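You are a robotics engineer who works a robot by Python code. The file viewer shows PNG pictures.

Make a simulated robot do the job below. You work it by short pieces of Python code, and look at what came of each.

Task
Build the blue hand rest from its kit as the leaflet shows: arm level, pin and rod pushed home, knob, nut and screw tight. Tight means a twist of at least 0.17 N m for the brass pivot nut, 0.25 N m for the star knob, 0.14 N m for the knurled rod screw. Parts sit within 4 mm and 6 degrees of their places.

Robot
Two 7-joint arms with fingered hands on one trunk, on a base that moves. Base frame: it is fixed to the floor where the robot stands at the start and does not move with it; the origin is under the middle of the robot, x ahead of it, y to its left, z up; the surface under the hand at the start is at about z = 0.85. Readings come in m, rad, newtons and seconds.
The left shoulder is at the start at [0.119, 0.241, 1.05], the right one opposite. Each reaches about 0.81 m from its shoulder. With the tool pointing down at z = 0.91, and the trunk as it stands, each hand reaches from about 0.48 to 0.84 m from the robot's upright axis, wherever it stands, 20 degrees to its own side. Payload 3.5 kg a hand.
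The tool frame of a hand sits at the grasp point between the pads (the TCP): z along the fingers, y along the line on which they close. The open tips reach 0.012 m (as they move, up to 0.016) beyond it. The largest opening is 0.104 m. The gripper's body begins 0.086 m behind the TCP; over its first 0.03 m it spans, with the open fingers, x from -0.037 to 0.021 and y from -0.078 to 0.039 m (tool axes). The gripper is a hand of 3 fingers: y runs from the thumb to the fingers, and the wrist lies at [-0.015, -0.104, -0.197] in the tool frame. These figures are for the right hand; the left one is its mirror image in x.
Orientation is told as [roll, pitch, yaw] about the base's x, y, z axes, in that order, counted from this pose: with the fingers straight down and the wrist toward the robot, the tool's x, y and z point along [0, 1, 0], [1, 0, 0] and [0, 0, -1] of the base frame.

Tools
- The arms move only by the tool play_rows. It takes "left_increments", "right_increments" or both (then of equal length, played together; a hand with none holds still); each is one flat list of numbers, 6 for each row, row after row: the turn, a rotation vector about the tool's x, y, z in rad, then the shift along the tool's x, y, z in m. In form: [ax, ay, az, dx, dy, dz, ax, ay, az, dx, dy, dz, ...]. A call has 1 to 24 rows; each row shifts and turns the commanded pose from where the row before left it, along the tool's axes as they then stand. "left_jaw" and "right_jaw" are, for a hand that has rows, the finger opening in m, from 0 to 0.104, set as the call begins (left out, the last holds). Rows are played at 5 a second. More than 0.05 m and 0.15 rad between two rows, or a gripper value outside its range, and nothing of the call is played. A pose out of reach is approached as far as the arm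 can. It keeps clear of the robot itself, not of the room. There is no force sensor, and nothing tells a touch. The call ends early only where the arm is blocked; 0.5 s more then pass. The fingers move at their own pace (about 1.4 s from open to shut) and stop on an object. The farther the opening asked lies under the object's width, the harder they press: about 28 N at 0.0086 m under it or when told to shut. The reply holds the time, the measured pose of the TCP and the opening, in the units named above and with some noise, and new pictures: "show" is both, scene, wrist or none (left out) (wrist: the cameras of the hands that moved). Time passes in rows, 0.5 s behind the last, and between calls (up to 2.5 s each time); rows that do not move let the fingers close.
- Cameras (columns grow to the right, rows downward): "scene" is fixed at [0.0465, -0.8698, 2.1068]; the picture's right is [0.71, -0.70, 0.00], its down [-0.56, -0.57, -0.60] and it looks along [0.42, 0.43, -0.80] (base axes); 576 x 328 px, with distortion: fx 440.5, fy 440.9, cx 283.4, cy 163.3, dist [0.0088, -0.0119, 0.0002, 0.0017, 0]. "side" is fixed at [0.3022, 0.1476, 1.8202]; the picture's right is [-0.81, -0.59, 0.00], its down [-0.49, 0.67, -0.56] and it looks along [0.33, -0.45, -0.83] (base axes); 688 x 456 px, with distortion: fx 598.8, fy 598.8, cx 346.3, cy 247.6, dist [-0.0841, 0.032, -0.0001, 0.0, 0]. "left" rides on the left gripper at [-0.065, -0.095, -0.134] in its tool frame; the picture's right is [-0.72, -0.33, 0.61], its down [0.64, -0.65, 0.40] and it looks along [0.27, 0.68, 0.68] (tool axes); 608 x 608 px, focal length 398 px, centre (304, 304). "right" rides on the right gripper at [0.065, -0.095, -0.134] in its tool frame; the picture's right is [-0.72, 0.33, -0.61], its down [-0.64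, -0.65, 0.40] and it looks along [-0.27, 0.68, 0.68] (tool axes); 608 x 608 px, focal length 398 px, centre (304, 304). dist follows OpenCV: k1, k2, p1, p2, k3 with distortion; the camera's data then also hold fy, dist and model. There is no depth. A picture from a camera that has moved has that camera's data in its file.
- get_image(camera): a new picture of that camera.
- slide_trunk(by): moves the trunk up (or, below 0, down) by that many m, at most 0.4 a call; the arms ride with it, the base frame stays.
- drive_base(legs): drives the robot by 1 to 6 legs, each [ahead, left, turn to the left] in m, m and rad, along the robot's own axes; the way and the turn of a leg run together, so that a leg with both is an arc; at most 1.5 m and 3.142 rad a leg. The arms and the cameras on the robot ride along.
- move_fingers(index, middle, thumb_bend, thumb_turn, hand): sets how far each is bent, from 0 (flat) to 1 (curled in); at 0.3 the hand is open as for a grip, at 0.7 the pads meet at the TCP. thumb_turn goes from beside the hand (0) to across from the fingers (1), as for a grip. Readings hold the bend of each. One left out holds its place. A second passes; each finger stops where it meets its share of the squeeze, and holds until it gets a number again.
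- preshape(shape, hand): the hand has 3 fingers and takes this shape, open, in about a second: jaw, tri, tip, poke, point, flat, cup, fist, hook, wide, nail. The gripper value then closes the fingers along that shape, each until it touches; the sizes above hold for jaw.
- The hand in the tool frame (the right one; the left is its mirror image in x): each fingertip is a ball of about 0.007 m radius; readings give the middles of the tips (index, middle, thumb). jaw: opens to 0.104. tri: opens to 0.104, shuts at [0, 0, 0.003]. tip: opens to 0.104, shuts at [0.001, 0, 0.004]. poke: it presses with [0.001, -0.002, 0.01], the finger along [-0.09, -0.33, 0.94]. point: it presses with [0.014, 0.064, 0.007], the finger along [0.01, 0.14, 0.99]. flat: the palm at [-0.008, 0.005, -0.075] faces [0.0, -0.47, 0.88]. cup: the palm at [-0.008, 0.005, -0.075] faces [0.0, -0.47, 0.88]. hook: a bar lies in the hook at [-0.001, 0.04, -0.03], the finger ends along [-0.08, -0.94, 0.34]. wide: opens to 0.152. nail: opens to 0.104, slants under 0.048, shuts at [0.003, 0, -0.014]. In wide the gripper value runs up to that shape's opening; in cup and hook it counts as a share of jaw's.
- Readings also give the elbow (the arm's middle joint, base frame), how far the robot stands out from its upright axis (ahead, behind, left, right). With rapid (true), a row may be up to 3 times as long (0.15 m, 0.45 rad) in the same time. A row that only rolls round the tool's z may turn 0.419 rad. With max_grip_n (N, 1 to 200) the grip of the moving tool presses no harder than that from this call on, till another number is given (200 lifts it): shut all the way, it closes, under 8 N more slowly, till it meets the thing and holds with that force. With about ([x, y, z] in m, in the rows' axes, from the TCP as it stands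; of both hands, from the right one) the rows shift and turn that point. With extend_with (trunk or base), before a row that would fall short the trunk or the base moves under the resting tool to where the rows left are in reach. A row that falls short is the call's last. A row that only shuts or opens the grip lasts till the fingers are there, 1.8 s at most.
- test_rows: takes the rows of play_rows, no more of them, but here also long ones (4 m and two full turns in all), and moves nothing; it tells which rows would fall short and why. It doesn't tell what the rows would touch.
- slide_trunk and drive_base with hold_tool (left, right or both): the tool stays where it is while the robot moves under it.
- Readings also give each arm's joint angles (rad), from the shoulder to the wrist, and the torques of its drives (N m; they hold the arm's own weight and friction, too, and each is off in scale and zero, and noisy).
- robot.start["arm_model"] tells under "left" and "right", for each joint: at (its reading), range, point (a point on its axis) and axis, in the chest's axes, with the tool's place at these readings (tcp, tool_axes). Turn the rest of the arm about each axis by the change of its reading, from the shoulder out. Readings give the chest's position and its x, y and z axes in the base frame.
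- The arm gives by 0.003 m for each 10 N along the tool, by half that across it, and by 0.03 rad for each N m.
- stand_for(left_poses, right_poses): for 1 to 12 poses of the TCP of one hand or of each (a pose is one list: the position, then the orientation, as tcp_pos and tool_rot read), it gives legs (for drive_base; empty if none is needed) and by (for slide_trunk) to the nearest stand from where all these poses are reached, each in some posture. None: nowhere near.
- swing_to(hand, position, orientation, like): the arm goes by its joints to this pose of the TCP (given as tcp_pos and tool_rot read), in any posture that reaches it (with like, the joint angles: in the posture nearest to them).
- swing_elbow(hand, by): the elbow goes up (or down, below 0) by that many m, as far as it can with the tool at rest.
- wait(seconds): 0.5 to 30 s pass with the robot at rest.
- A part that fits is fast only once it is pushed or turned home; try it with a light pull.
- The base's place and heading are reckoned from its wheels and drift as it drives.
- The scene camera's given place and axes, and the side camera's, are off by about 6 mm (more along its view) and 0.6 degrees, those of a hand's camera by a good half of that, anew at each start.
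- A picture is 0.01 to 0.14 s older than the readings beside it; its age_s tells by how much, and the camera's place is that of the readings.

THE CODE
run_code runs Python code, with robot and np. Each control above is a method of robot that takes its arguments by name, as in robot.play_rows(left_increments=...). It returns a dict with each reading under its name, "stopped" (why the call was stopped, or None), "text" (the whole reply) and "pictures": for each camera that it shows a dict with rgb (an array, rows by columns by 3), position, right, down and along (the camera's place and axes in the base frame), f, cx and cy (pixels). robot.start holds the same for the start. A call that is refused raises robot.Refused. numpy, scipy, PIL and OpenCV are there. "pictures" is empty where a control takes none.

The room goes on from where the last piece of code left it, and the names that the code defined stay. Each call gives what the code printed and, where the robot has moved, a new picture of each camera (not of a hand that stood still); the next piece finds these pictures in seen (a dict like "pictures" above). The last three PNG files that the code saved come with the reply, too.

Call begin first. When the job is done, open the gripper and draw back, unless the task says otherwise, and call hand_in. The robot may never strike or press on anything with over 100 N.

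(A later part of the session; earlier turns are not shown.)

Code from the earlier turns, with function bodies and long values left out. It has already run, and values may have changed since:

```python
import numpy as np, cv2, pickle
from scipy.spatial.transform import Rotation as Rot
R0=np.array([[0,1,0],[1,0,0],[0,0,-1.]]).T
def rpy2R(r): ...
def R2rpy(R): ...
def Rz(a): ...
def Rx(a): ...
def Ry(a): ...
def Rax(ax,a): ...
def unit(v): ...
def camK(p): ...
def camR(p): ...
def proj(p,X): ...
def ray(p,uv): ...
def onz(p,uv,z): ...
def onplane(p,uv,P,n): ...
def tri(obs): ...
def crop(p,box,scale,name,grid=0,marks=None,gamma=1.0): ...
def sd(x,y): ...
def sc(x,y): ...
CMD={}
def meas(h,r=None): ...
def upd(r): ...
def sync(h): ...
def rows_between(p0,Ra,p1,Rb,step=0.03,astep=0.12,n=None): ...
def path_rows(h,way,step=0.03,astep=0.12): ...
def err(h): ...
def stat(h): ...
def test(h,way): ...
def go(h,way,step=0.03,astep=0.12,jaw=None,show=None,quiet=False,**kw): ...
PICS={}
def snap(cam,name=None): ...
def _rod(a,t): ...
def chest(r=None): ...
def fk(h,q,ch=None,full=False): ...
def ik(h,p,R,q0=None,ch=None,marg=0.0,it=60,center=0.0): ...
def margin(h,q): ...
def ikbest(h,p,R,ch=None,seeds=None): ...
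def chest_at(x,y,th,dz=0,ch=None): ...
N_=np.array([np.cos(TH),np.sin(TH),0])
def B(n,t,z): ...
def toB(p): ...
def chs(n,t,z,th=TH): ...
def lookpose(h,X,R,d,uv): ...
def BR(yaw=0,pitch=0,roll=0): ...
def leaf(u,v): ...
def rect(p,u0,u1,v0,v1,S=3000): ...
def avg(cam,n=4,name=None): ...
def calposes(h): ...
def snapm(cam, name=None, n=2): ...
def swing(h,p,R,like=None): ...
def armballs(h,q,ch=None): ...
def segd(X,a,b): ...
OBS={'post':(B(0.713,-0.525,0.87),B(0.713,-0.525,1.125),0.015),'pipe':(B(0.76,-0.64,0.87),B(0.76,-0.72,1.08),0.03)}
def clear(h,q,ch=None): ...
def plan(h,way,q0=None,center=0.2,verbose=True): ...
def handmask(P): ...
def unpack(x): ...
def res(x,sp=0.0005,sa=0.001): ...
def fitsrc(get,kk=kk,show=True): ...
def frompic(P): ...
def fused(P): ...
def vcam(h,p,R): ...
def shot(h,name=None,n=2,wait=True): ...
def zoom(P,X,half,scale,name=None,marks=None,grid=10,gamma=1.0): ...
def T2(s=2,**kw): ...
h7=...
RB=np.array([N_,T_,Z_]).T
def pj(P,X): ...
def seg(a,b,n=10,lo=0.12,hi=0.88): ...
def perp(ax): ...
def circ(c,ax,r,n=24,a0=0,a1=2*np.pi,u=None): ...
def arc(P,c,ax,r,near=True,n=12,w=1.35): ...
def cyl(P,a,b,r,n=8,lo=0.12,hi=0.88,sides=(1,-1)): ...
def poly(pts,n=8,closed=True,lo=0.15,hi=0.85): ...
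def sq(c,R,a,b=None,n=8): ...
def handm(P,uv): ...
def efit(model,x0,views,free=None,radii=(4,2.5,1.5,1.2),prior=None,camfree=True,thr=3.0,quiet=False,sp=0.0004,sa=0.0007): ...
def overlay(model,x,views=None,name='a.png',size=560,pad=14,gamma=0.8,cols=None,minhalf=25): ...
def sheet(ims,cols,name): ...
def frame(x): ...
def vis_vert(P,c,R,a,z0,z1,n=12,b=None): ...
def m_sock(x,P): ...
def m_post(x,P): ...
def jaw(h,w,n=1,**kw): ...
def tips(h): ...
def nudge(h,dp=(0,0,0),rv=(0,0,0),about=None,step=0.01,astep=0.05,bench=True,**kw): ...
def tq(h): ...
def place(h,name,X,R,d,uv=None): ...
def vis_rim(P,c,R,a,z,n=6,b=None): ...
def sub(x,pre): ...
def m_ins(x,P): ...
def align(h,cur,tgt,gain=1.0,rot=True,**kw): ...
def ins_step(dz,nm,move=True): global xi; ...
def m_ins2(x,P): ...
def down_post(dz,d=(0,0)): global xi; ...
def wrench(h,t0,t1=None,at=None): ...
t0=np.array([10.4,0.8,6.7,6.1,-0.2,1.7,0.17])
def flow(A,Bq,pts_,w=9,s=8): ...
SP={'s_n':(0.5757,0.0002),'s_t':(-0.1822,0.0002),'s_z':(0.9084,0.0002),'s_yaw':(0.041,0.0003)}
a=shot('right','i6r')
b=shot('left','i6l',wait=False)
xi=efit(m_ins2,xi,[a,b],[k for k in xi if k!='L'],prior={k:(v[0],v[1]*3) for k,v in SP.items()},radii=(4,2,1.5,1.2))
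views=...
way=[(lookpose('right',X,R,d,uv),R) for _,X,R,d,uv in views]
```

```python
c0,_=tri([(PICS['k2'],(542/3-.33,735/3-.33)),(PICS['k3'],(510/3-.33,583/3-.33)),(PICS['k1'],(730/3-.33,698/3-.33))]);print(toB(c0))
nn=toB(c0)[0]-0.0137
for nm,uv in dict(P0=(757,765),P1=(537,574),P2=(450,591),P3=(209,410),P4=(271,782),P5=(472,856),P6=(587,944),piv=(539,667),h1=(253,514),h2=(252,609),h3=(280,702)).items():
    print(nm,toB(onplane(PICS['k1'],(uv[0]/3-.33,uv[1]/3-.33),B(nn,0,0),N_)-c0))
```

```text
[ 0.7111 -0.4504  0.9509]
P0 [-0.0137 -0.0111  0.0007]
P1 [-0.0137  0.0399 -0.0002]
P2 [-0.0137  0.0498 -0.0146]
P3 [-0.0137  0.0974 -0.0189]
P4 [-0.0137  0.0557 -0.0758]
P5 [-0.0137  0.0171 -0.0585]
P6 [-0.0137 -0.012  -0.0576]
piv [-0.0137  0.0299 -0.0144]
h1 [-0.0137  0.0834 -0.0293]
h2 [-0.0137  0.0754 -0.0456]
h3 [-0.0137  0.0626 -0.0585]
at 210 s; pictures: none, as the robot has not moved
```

```python
BK=dict(w=0.0137,wi=0.0108,b=0.0082,yb=0.0112,y1=0.040,y2=0.050,z2=-0.0148,y3=0.0974,z3=-0.0189,y4=0.0557,z4=-0.0758,y5=0.017,H=0.0585,yp=0.030,zp=-0.0144,rp=0.0037,ya=0.0834,za=-0.0293,yb2=0.0754,zb2=-0.0456,yc=0.0626,zc=-0.0585,rh=0.0037)
def m_brk(x,P,top=True,holes=True,D=None):
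    D=D or x;c,R=frame(x);d=R.T@(P['position']-c);s=np.sign(d[0]);L=lambda a,y,z:c+R@[a,y,z];w=D['w']*s;E=[]
    side=abs(d[0])/np.linalg.norm(d)
    prof=[(-D['yb'],0),(D['y1'],0),(D['y2'],D['z2']),(D['y3'],D['z3'])]
    if d[2]>0.02:
        for a in(w,-w): E+=[seg(L(a,*prof[0]),L(a,*prof[1]),10),seg(L(a,*prof[2]),L(a,*prof[3]),10)]
        if top: E+=sq(c,R,D['b'],n=6)
        E+=[seg(L(w,-D['yb'],0),L(-w,-D['yb'],0),6)]
        if side<0.5:
            for a in(D['wi'],-D['wi']): E+=[seg(L(a,0.014,0),L(a,D['y1'],0),6),seg(L(a,*prof[2]),L(a,*prof[3]),8)]
    if side>0.15:
        E+=[seg(L(w,-D['yb'],0),L(w,-D['yb'],-D['H']),10),seg(L(w,-D['yb'],-D['H']),L(w,D['y5'],-D['H']),6),seg(L(w,D['y5'],-D['H']),L(w,D['y4'],D['z4']),8)]
        if d[1]<-0.02: E+=[seg(L(-w,-D['yb'],0),L(-w,-D['yb'],-D['H']),10),seg(L(w,-D['yb'],-D['H']),L(-w,-D['yb'],-D['H']),6)]
        if d[1]<0.12: E+=[seg(L(w,*prof[1]),L(w,*prof[2]),4)]
    if side>0.4 and holes:
        E+=[circ(L(w,D['yp'],D['zp']),R[:,0],D['rp'],12)]+[circ(L(w,D[a],D[b]),R[:,0],D['rh'],12) for a,b in(('ya','za'),('yb2','zb2'),('yc','zc'))]
    return E
xb=dict(BK,n=0.7111,t=-0.4504,z=0.9509,yaw=0,rx=-0.01,ry=0)
fr=[k for k in xb if k not in('y3','y4')]
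xb=efit(m_brk,xb,['k1','k2','k3','p1','p3'],fr,radii=(2.5,1.5,1.2),prior={'y2':(0.05,0.001),'y5':(0.017,0.001)})
overlay(m_brk,xb,size=600)
```

```text
Traceback (most recent call last):
  File "code52", line 22, in <module>
    xb=efit(m_brk,xb,['k1','k2','k3','p1','p3'],fr,radii=(2.5,1.5,1.2),prior={'y2':(0.05,0.001),'y5':(0.017,0.001)})
ValueError: operands could not be broadcast together with shapes (126,2) (98,2)
at 210 s; pictures: none, as the robot has not moved
```

```python
h7=h7.replace("X,Tn=pts(x,P);Q=pcam(P,d)","P['_x']=dict(x);X,Tn=pts(x,P);Q=pcam(P,d)").replace("X,_=pts(xx,P);e=","X,_=pts(xx,P)\n                if len(X)!=len(tg): out.append(np.full(ok.sum(),5.));continue\n                e=").replace("    efit.views=","    for P in views: P.pop('_x',None)\n    efit.views=")
open('h7.py','w').write(h7);exec(h7)
def viewdir(x,P,pre=''):
    xx=P.get('_x',x);c,R=frame(sub(xx,pre) if pre else xx);return R.T@(P['position']-c)
def m_brk(x,P,top=True,holes=True,D=None,pre=''):
    D=D or x;c,R=frame(sub(x,pre) if pre else x);d=viewdir(x,P,pre);s=np.sign(d[0]);L=lambda a,y,z:c+R@[a,y,z];w=D['w']*s;E=[]
    side=abs(d[0])/np.linalg.norm(d)
    prof=[(-D['yb'],0),(D['y1'],0),(D['y2'],D['z2']),(D['y3'],D['z3'])]
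    if d[2]>0.02:
        for a in(w,-w): E+=[seg(L(a,*prof[0]),L(a,*prof[1]),10),seg(L(a,*prof[2]),L(a,*prof[3]),10)]
        if top: E+=sq(c,R,D['b'],n=6)
        E+=[seg(L(w,-D['yb'],0),L(-w,-D['yb'],0),6)]
        if side<0.5:
            for a in(D['wi'],-D['wi']): E+=[seg(L(a,0.014,0),L(a,D['y1'],0),6),seg(L(a,*prof[2]),L(a,*prof[3]),8)]
    if side>0.15:
        E+=[seg(L(w,-D['yb'],0),L(w,-D['yb'],-D['H']),10),seg(L(w,-D['yb'],-D['H']),L(w,D['y5'],-D['H']),6),seg(L(w,D['y5'],-D['H']),L(w,D['y4'],D['z4']),8)]
        if d[1]<-0.02: E+=[seg(L(-w,-D['yb'],0),L(-w,-D['yb'],-D['H']),10),seg(L(w,-D['yb'],-D['H']),L(-w,-D['yb'],-D['H']),6)]
        if d[1]<0.12: E+=[seg(L(w,*prof[1]),L(w,*prof[2]),4)]
    if side>0.4 and holes:
        E+=[circ(L(w,D['yp'],D['zp']),R[:,0],D['rp'],12)]+[circ(L(w,D[a],D[b]),R[:,0],D['rh'],12) for a,b in(('ya','za'),('yb2','zb2'),('yc','zc'))]
    return E
for P in PICS.values(): P.pop('_x',None)
xb=dict(BK,n=0.7111,t=-0.4504,z=0.9509,yaw=0,rx=-0.01,ry=0)
xb=efit(m_brk,xb,['k1','k2','k3','p1','p3'],fr,radii=(2.5,1.5,1.2),prior={'y2':(0.05,0.001),'y5':(0.017,0.001)})
overlay(m_brk,xb,size=600)
```

```text
fit w=0.0144(0.0) wi=0.0116(0.0) b=0.0080(0.0) yb=0.0113(0.1) y1=0.0413(0.3) y2=0.0492(0.2) z2=-0.0140(0.2) z3=-0.0175(0.2) z4=-0.0747(0.3) y5=0.0181(0.5) H=0.0585(0.2) yp=0.0300(0.1) zp=-0.0136(0.1) rp=0.0029(0.1) ya=0.0839(0.2) za=-0.0280(0.2) yb2=0.0757(0.2) zb2=-0.0439(0.2) yc=0.0630(0.2) zc=-0.0570(0.2) rh=0.0030(0.0) n=0.7113(0.3) t=-0.4505(0.2) z=0.9510(0.4) yaw=-0.0108(1.1) rx=-0.0194(1.7) ry=0.0014(1.4) | used [126, 119, 139, 114, 103] of [146, 126, 142, 162, 146] rms 0.26
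at 210 s; pictures: a.png
```

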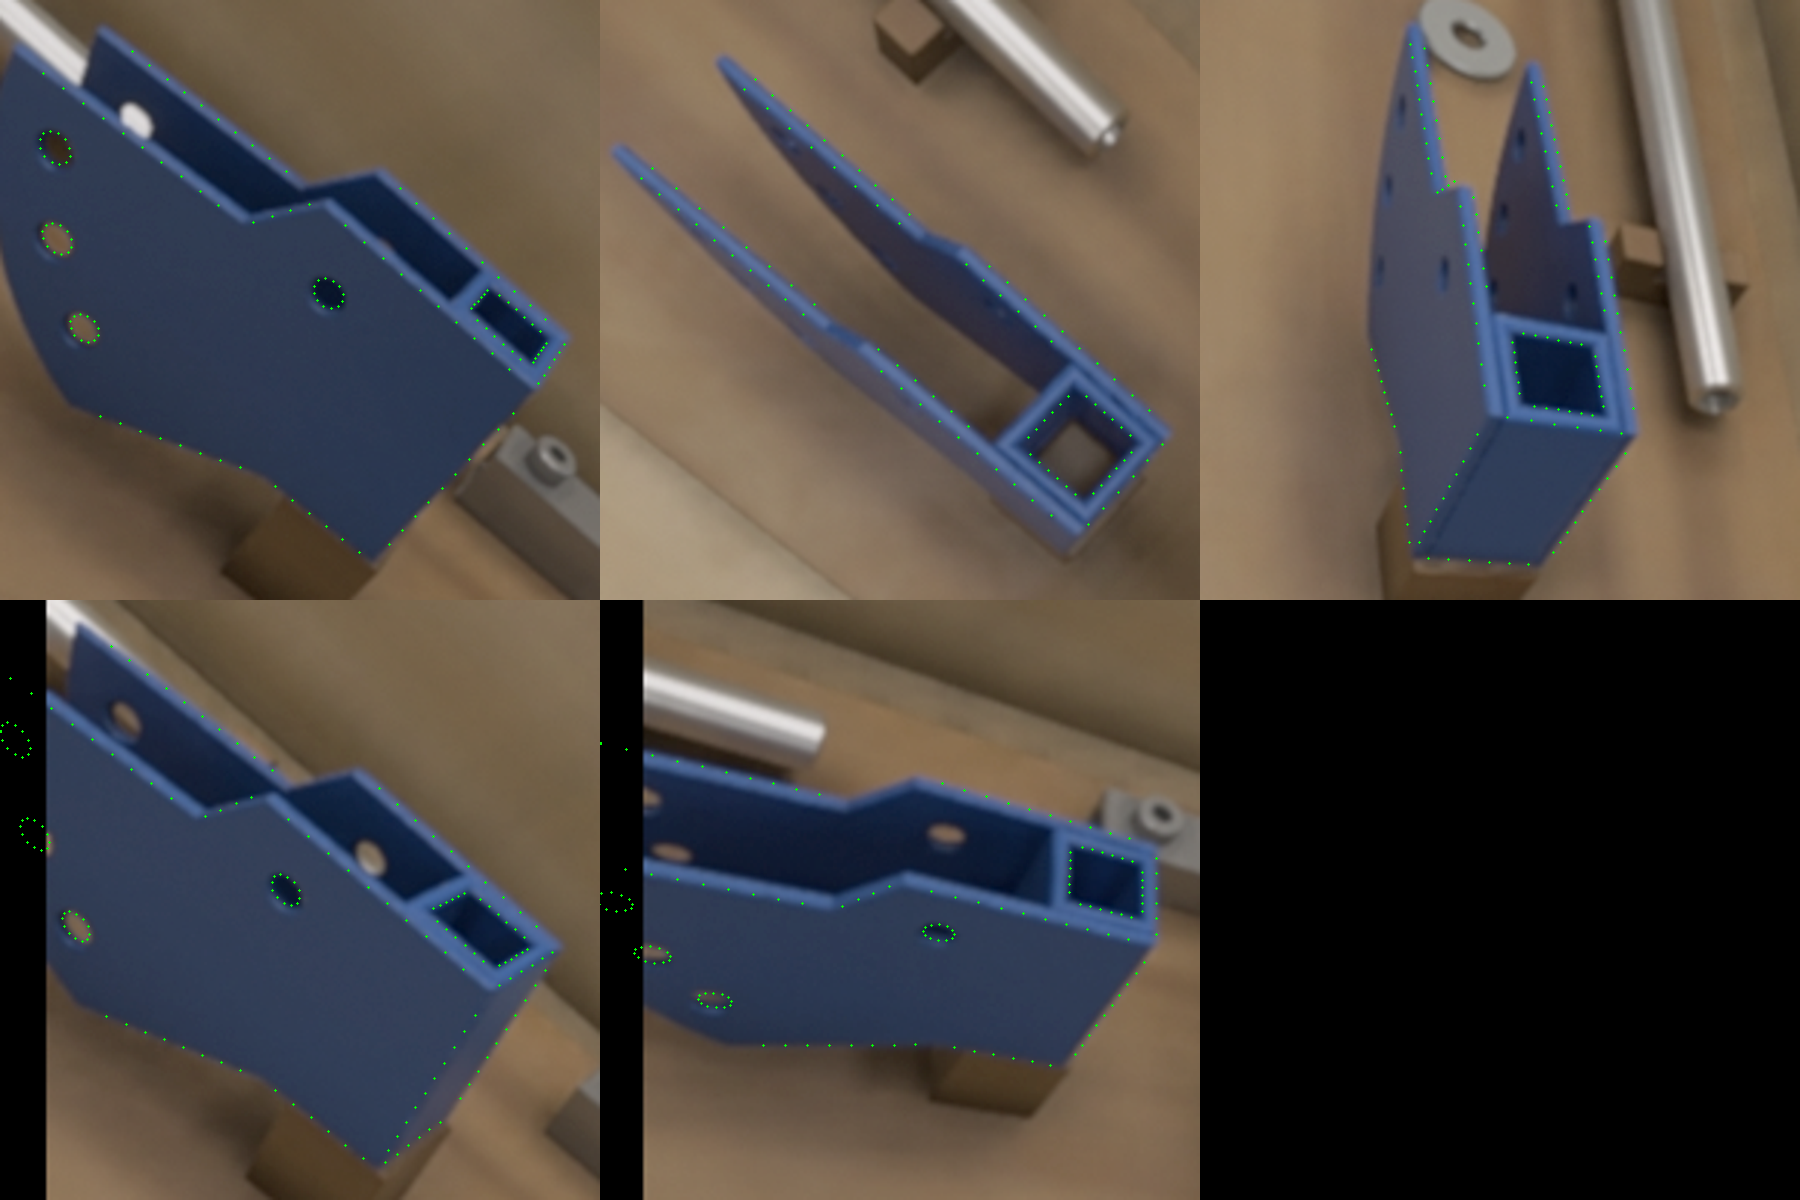

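```python
def settle(h,p,R,tol=0.0006,n=2,**kw):
    # closed-loop correction on the fused reading
    for i in range(n):
        a=shot(h,n=1);pm,Rm=a['tool']
        if np.linalg.norm(pm-p)<tol and np.linalg.norm(Rot.from_matrix(R@Rm.T).as_rotvec())<0.005: break
        align(h,(pm,Rm),(p,R),gain=0.85,quiet=True)
    else: a=shot(h,n=1);pm,Rm=a['tool']
    print('settled',(toB(pm-p)*1000).round(1),(toB(Rot.from_matrix(R@Rm.T).as_rotvec())*1000).round(1))
    return a
def rebase(h,p,R):
    # call the present command (p,R): removes a known bias from later absolute moves
    CMD[h]=(np.array(p),R)
BK={k:xb[k] for k in BK}
c,R=frame(xb);pg=c+R@[0,0.0245,-0.024];Rg=R@R0
plan('right',[(pg+[0,0,0.07],Rg),(pg,Rg)])
go('right',[(pg+[0,0,0.08],Rg)],step=0.03,jaw=0.055)
settle('right',pg+[0,0,0.08],Rg);rebase('right',pg+[0,0,0.08],Rg)
go('right',[(pg,Rg)],step=0.015)
a=settle('right',pg,Rg);tips('right');overlay(m_brk,xb,[a],size=800)
```

```text
plan [ 0.711 -0.426  0.997] clear 0.118 palm-shelf margin 0.80 err 0.0000 [ 1.06  0.8  -1.1   1.69  0.7  -1.21  0.85]
 plan [ 0.711 -0.426  0.927] clear 0.101 palm-bench margin 0.87 err 0.0000 [ 0.95  0.76 -1.14  1.57  0.59 -1.06  0.88]
right t 212.3 p [ 0.6057 -0.5697  1.0065] rpy [-0.017 -0.001 -0.226] w 0.0523 err mm [ 0.4 -2.4 -0. ] mrad [ 2. -3. -2.] q [1.002, 0.784, -0.986, 1.705, 0.684, -1.269, 0.803]
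settled [-0.7 -0.1 -0.7] [-2.8  2.4  0.8]
right t 216.8 p [ 0.6052 -0.567   0.9266] rpy [-0.018 -0.001 -0.225] w 0.0523 err mm [-0.1  0.3  0.1] mrad [ 1. -3. -1.] q [0.873, 0.73, -1.023, 1.581, 0.56, -1.096, 0.822]
settled [ 0.8  1.5 -0.5] [ 3.8 -1.8  0.3]
jaw w 0.0523 [[0.0061, 0.0344, 0.0033], [-0.0107, 0.0352, 0.0038], [0.0, -0.035, 0.0026]] [0.49, 0.49, 0.51, 1.0]
at 219 s; pictures: scene, right, side, a.png
```

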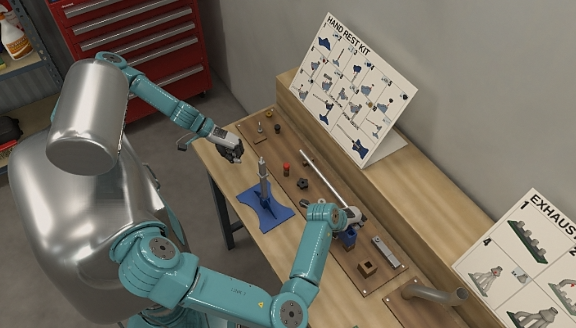

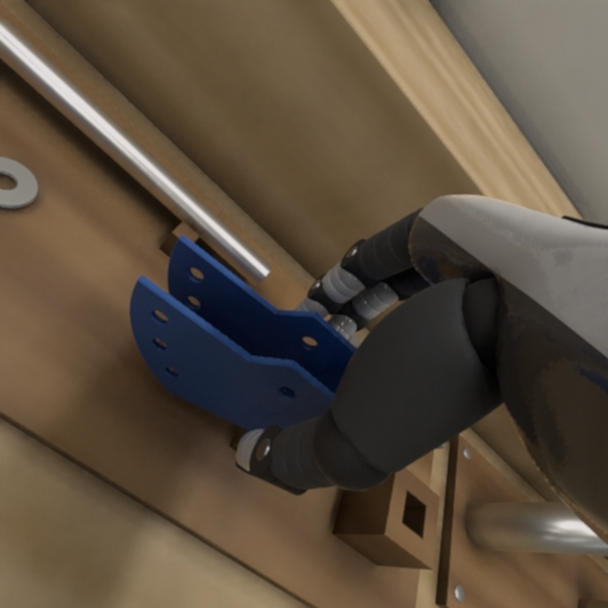

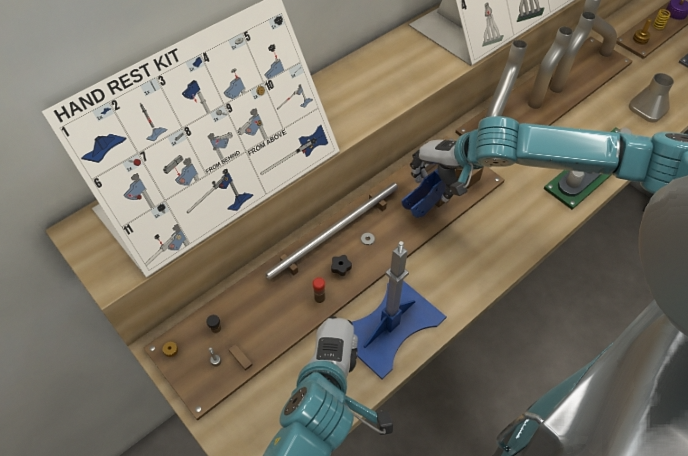

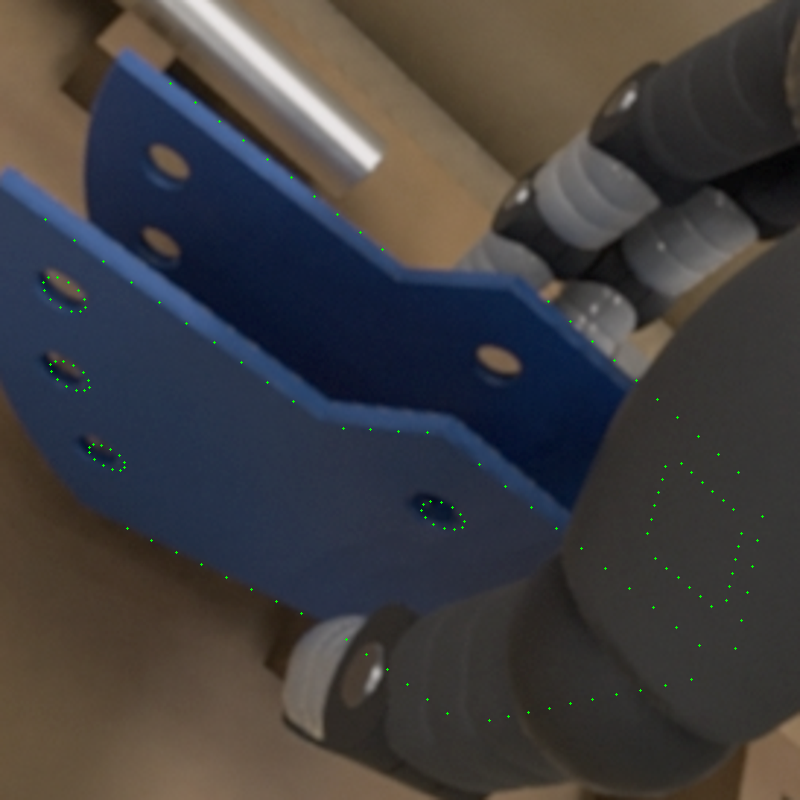

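```python
jaw('right',0.04,3);jaw('right',0.0,4);tips('right');stat('right');t0=tq('right')
for i in range(5):
    nudge('right',(0,0,0.012),step=0.004);print(wrench('right',t0).round(1))
    if err('right')[0][2]<-0.005: break
tips('right')
a=shot('right','k4');crop(a,(60,150,460,550),2.5,'a.png',gamma=0.75);
```

```text
jaw w 0.0213 [[0.0053, 0.0182, 0.0041], [-0.0098, 0.0177, 0.004], [0.0006, -0.0201, 0.0038]] [0.62, 0.61, 0.6, 1.0]
right t 222.4 p [ 0.6066 -0.5666  0.9261] rpy [-0.024  0.002 -0.223] w 0.0213 err mm [0.5 0.8 0.3] mrad [ 0. -3. -1.] q [0.878, 0.723, -1.026, 1.574, 0.557, -1.103, 0.819]
right t 223.5 p [ 0.6059 -0.5667  0.939 ] rpy [-0.022  0.002 -0.223] w 0.0212 err mm [-0.2  0.7  1.2] mrad [ 2. -4. -1.] q [0.909, 0.74, -1.045, 1.599, 0.581, -1.122, 0.831]
[ 1.6 -0.9  3.6  0.1  0.4  0.1]
right t 224.4 p [ 0.6043 -0.5662  0.9487] rpy [-0.024  0.002 -0.223] w 0.0212 err mm [-1.8  1.2 -1.1] mrad [ 0. -3. -1.] q [0.923, 0.749, -1.037, 1.62, 0.599, -1.148, 0.824]
[ 4.1  0.3  4.7 -0.2  1.1  0. ]
right t 225.5 p [ 0.6051 -0.5679  0.9619] rpy [-0.024  0.002 -0.223] w 0.021 err mm [-1.  -0.5  0.1] mrad [ 0. -3. -1.] q [0.939, 0.756, -1.026, 1.639, 0.616, -1.175, 0.819]
[ 4.4  0.3  2.9 -0.2  0.9  0. ]
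right t 226.5 p [ 0.6058 -0.5673  0.9734] rpy [-0.024  0.002 -0.223] w 0.021 err mm [-0.3  0.1 -0.4] mrad [ 0. -3. -1.] q [0.953, 0.763, -1.016, 1.66, 0.632, -1.203, 0.815]
[ 2.5 -1.1  4.3  0.1  0.7  0.2]
right t 227.5 p [ 0.6056 -0.5654  0.9835] rpy [-0.024  0.002 -0.223] w 0.021 err mm [-0.5  2.  -2.3] mrad [ 0. -3. -1.] q [0.972, 0.764, -1.007, 1.677, 0.648, -1.232, 0.81]
[ 4.4 -1.4  3.4  0.2  0.9  0.3]
jaw w 0.021 [[0.0053, 0.0182, 0.0041], [-0.0109, 0.0177, 0.0037], [-0.0006, -0.0193, 0.003]] [0.62, 0.61, 0.6, 1.0]
at 228 s; pictures: scene, right, side, a.png
```

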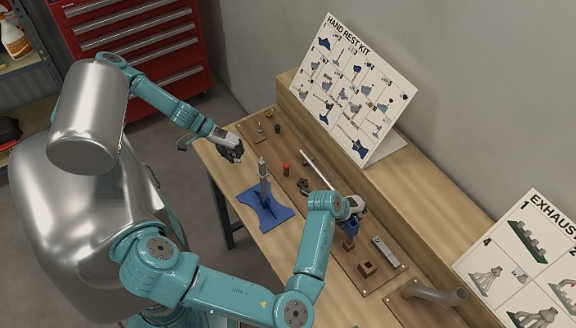

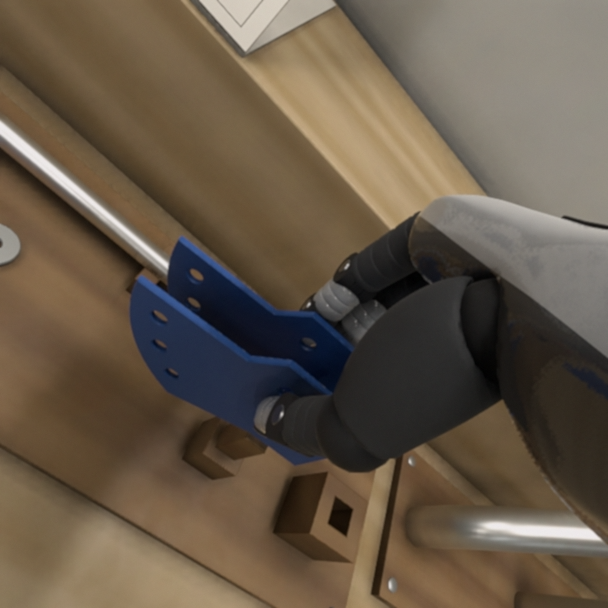

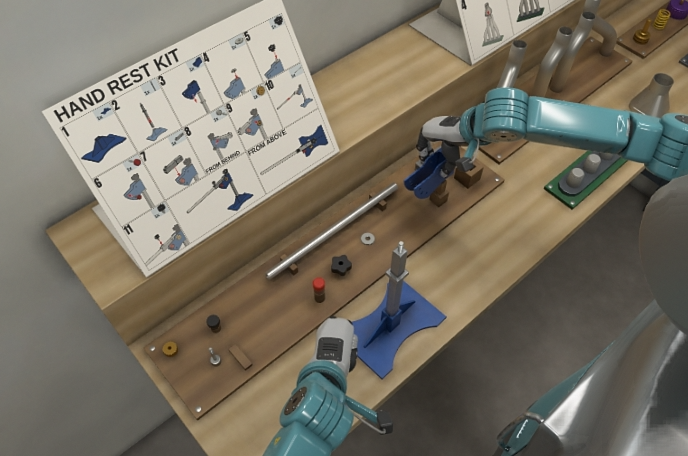

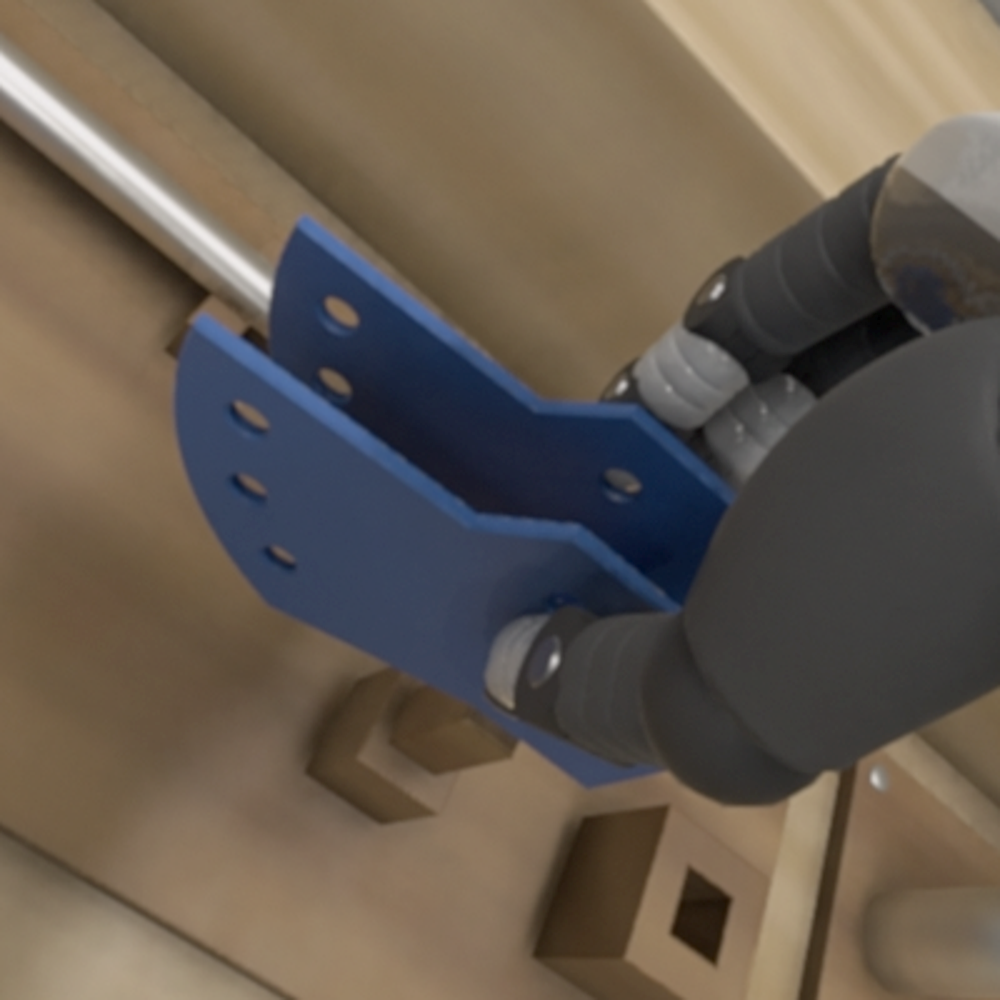

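```python
def rel(a,b): return a[1].T@(b[0]-a[0]),a[1].T@b[1]
def comp(a,r): return a[0]+a[1]@r[0],a[1]@r[1]
def inv(r): return -r[1].T@r[0],r[1].T
def toX(c,R,pre=''):
    e=Rot.from_matrix(RB.T@R).as_euler('xyz');b=toB(c)
    return {pre+k:v for k,v in dict(n=b[0],t=b[1],z=b[2],rx=e[0],ry=e[1],yaw=e[2]).items()}
def fingermask(h):
    m=np.full((608,608),255,np.uint8)
    poly_=np.array([[608,205],[430,190],[340,255],[290,310],[330,375],[250,400],[250,440],[340,480],[390,470],[500,405],[608,545]])
    if h=='left': poly_=np.c_[608-poly_[:,0],poly_[:,1]]
    cv2.fillPoly(m,[poly_.astype(np.int32)],0);return m
mR=np.full((608,608),255,np.uint8);cv2.fillPoly(mR,[np.array([[608,205],[430,190],[345,350],[330,393],[255,388],[250,432],[335,472],[385,475],[500,405],[608,545]],np.int32)],0)
a['mask']=mR
xh=dict(xb);xh['z']+=0.060
xh=efit(lambda x,P:m_brk(x,P,top=False),xh,[a],['n','t','z','yaw','rx','ry'],camfree=False,prior={'n':(xb['n'],0.001)})
GR=rel(a['tool'],frame(xh));print(GR)
tgt=(B(0.5757,-0.1836,1.19),RB@Rz(0.04))
pt,Rt=comp(tgt,inv(GR))
wl=place('left','',B(0.576,-0.17,1.12),BR(-1.1,-0.6),0.32)
plan('left',[(wl[0],wl[1])]);plan('right',[(B(0.7,-0.42,1.18),None),(pt+[0,0,0.015],Rt),(pt,Rt)]);
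```

```text
fit n=0.7100(0.3) t=-0.4484(0.2) z=1.0143(0.4) yaw=-0.0406(4.3) rx=-0.0535(5.6) ry=0.0441(3.1) | used [53] of [122] rms 0.34
(array([-0.0236, -0.0015, -0.0296]), array([[-0.0289,  0.9992,  0.0283],
       [ 0.9988,  0.0277,  0.0409],
       [ 0.0401,  0.0295, -0.9988]]))
 plan [0.579 0.013 1.131] clear 0.157 palm-post margin 0.31 err 0.0000 [ 0.71  1.3  -0.74  2.09  2.16 -0.54 -0.87]
 plan [ 0.7  -0.42  1.18] clear 0.141 cam-post margin 0.59 err 0.0000 [ 1.67  0.87 -1.35  1.77  1.13 -1.42  0.89]
 plan [ 0.577 -0.159  1.176] clear 0.093 palm-post margin 0.49 err 0.0000 [ 2.    0.26 -1.68  2.    1.2  -1.47  1.73]
 plan [ 0.577 -0.159  1.161] clear 0.078 palm-post margin 0.50 err 0.0000 [ 1.97  0.26 -1.7   2.01  1.16 -1.46  1.75]
at 228 s; pictures: none, as the robot has not moved
```

```python
go('left',[(B(0.56,0.02,1.03),BR(-0.9,-0.4)),wl],step=0.035)
go('right',[(B(0.7,-0.42,1.18),None),(pt+[0,0,0.015],Rt)],step=0.03)
a=shot('right','j1r');b=shot('left','j1l',wait=False);a['mask']=mR
crop(a,(60,150,500,590),2.5,'a.png',gamma=0.75);crop(b,(250,0,608,400),2.8,'b.png',gamma=0.75);
```

```text
left t 229.7 p [ 0.5682 -0.1099  1.1299] rpy [-0.002 -0.6   -1.309] w 0.096 err mm [ 0.  -0.2 -1.5] mrad [-0.  2.  3.] q [1.283, 1.375, -1.405, 2.094, 2.445, -0.417, -1.108]
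right t 233.6 p [ 0.5275 -0.2773  1.1759] rpy [ 0.025 -0.038 -0.144] w 0.021 err mm [-2.6  0.  -0.3] mrad [-3.  3.  1.] q [1.676, 0.251, -1.372, 2.012, 0.998, -1.768, 1.581]
at 234 s; pictures: scene, right, left, side, a.png, b.png
```

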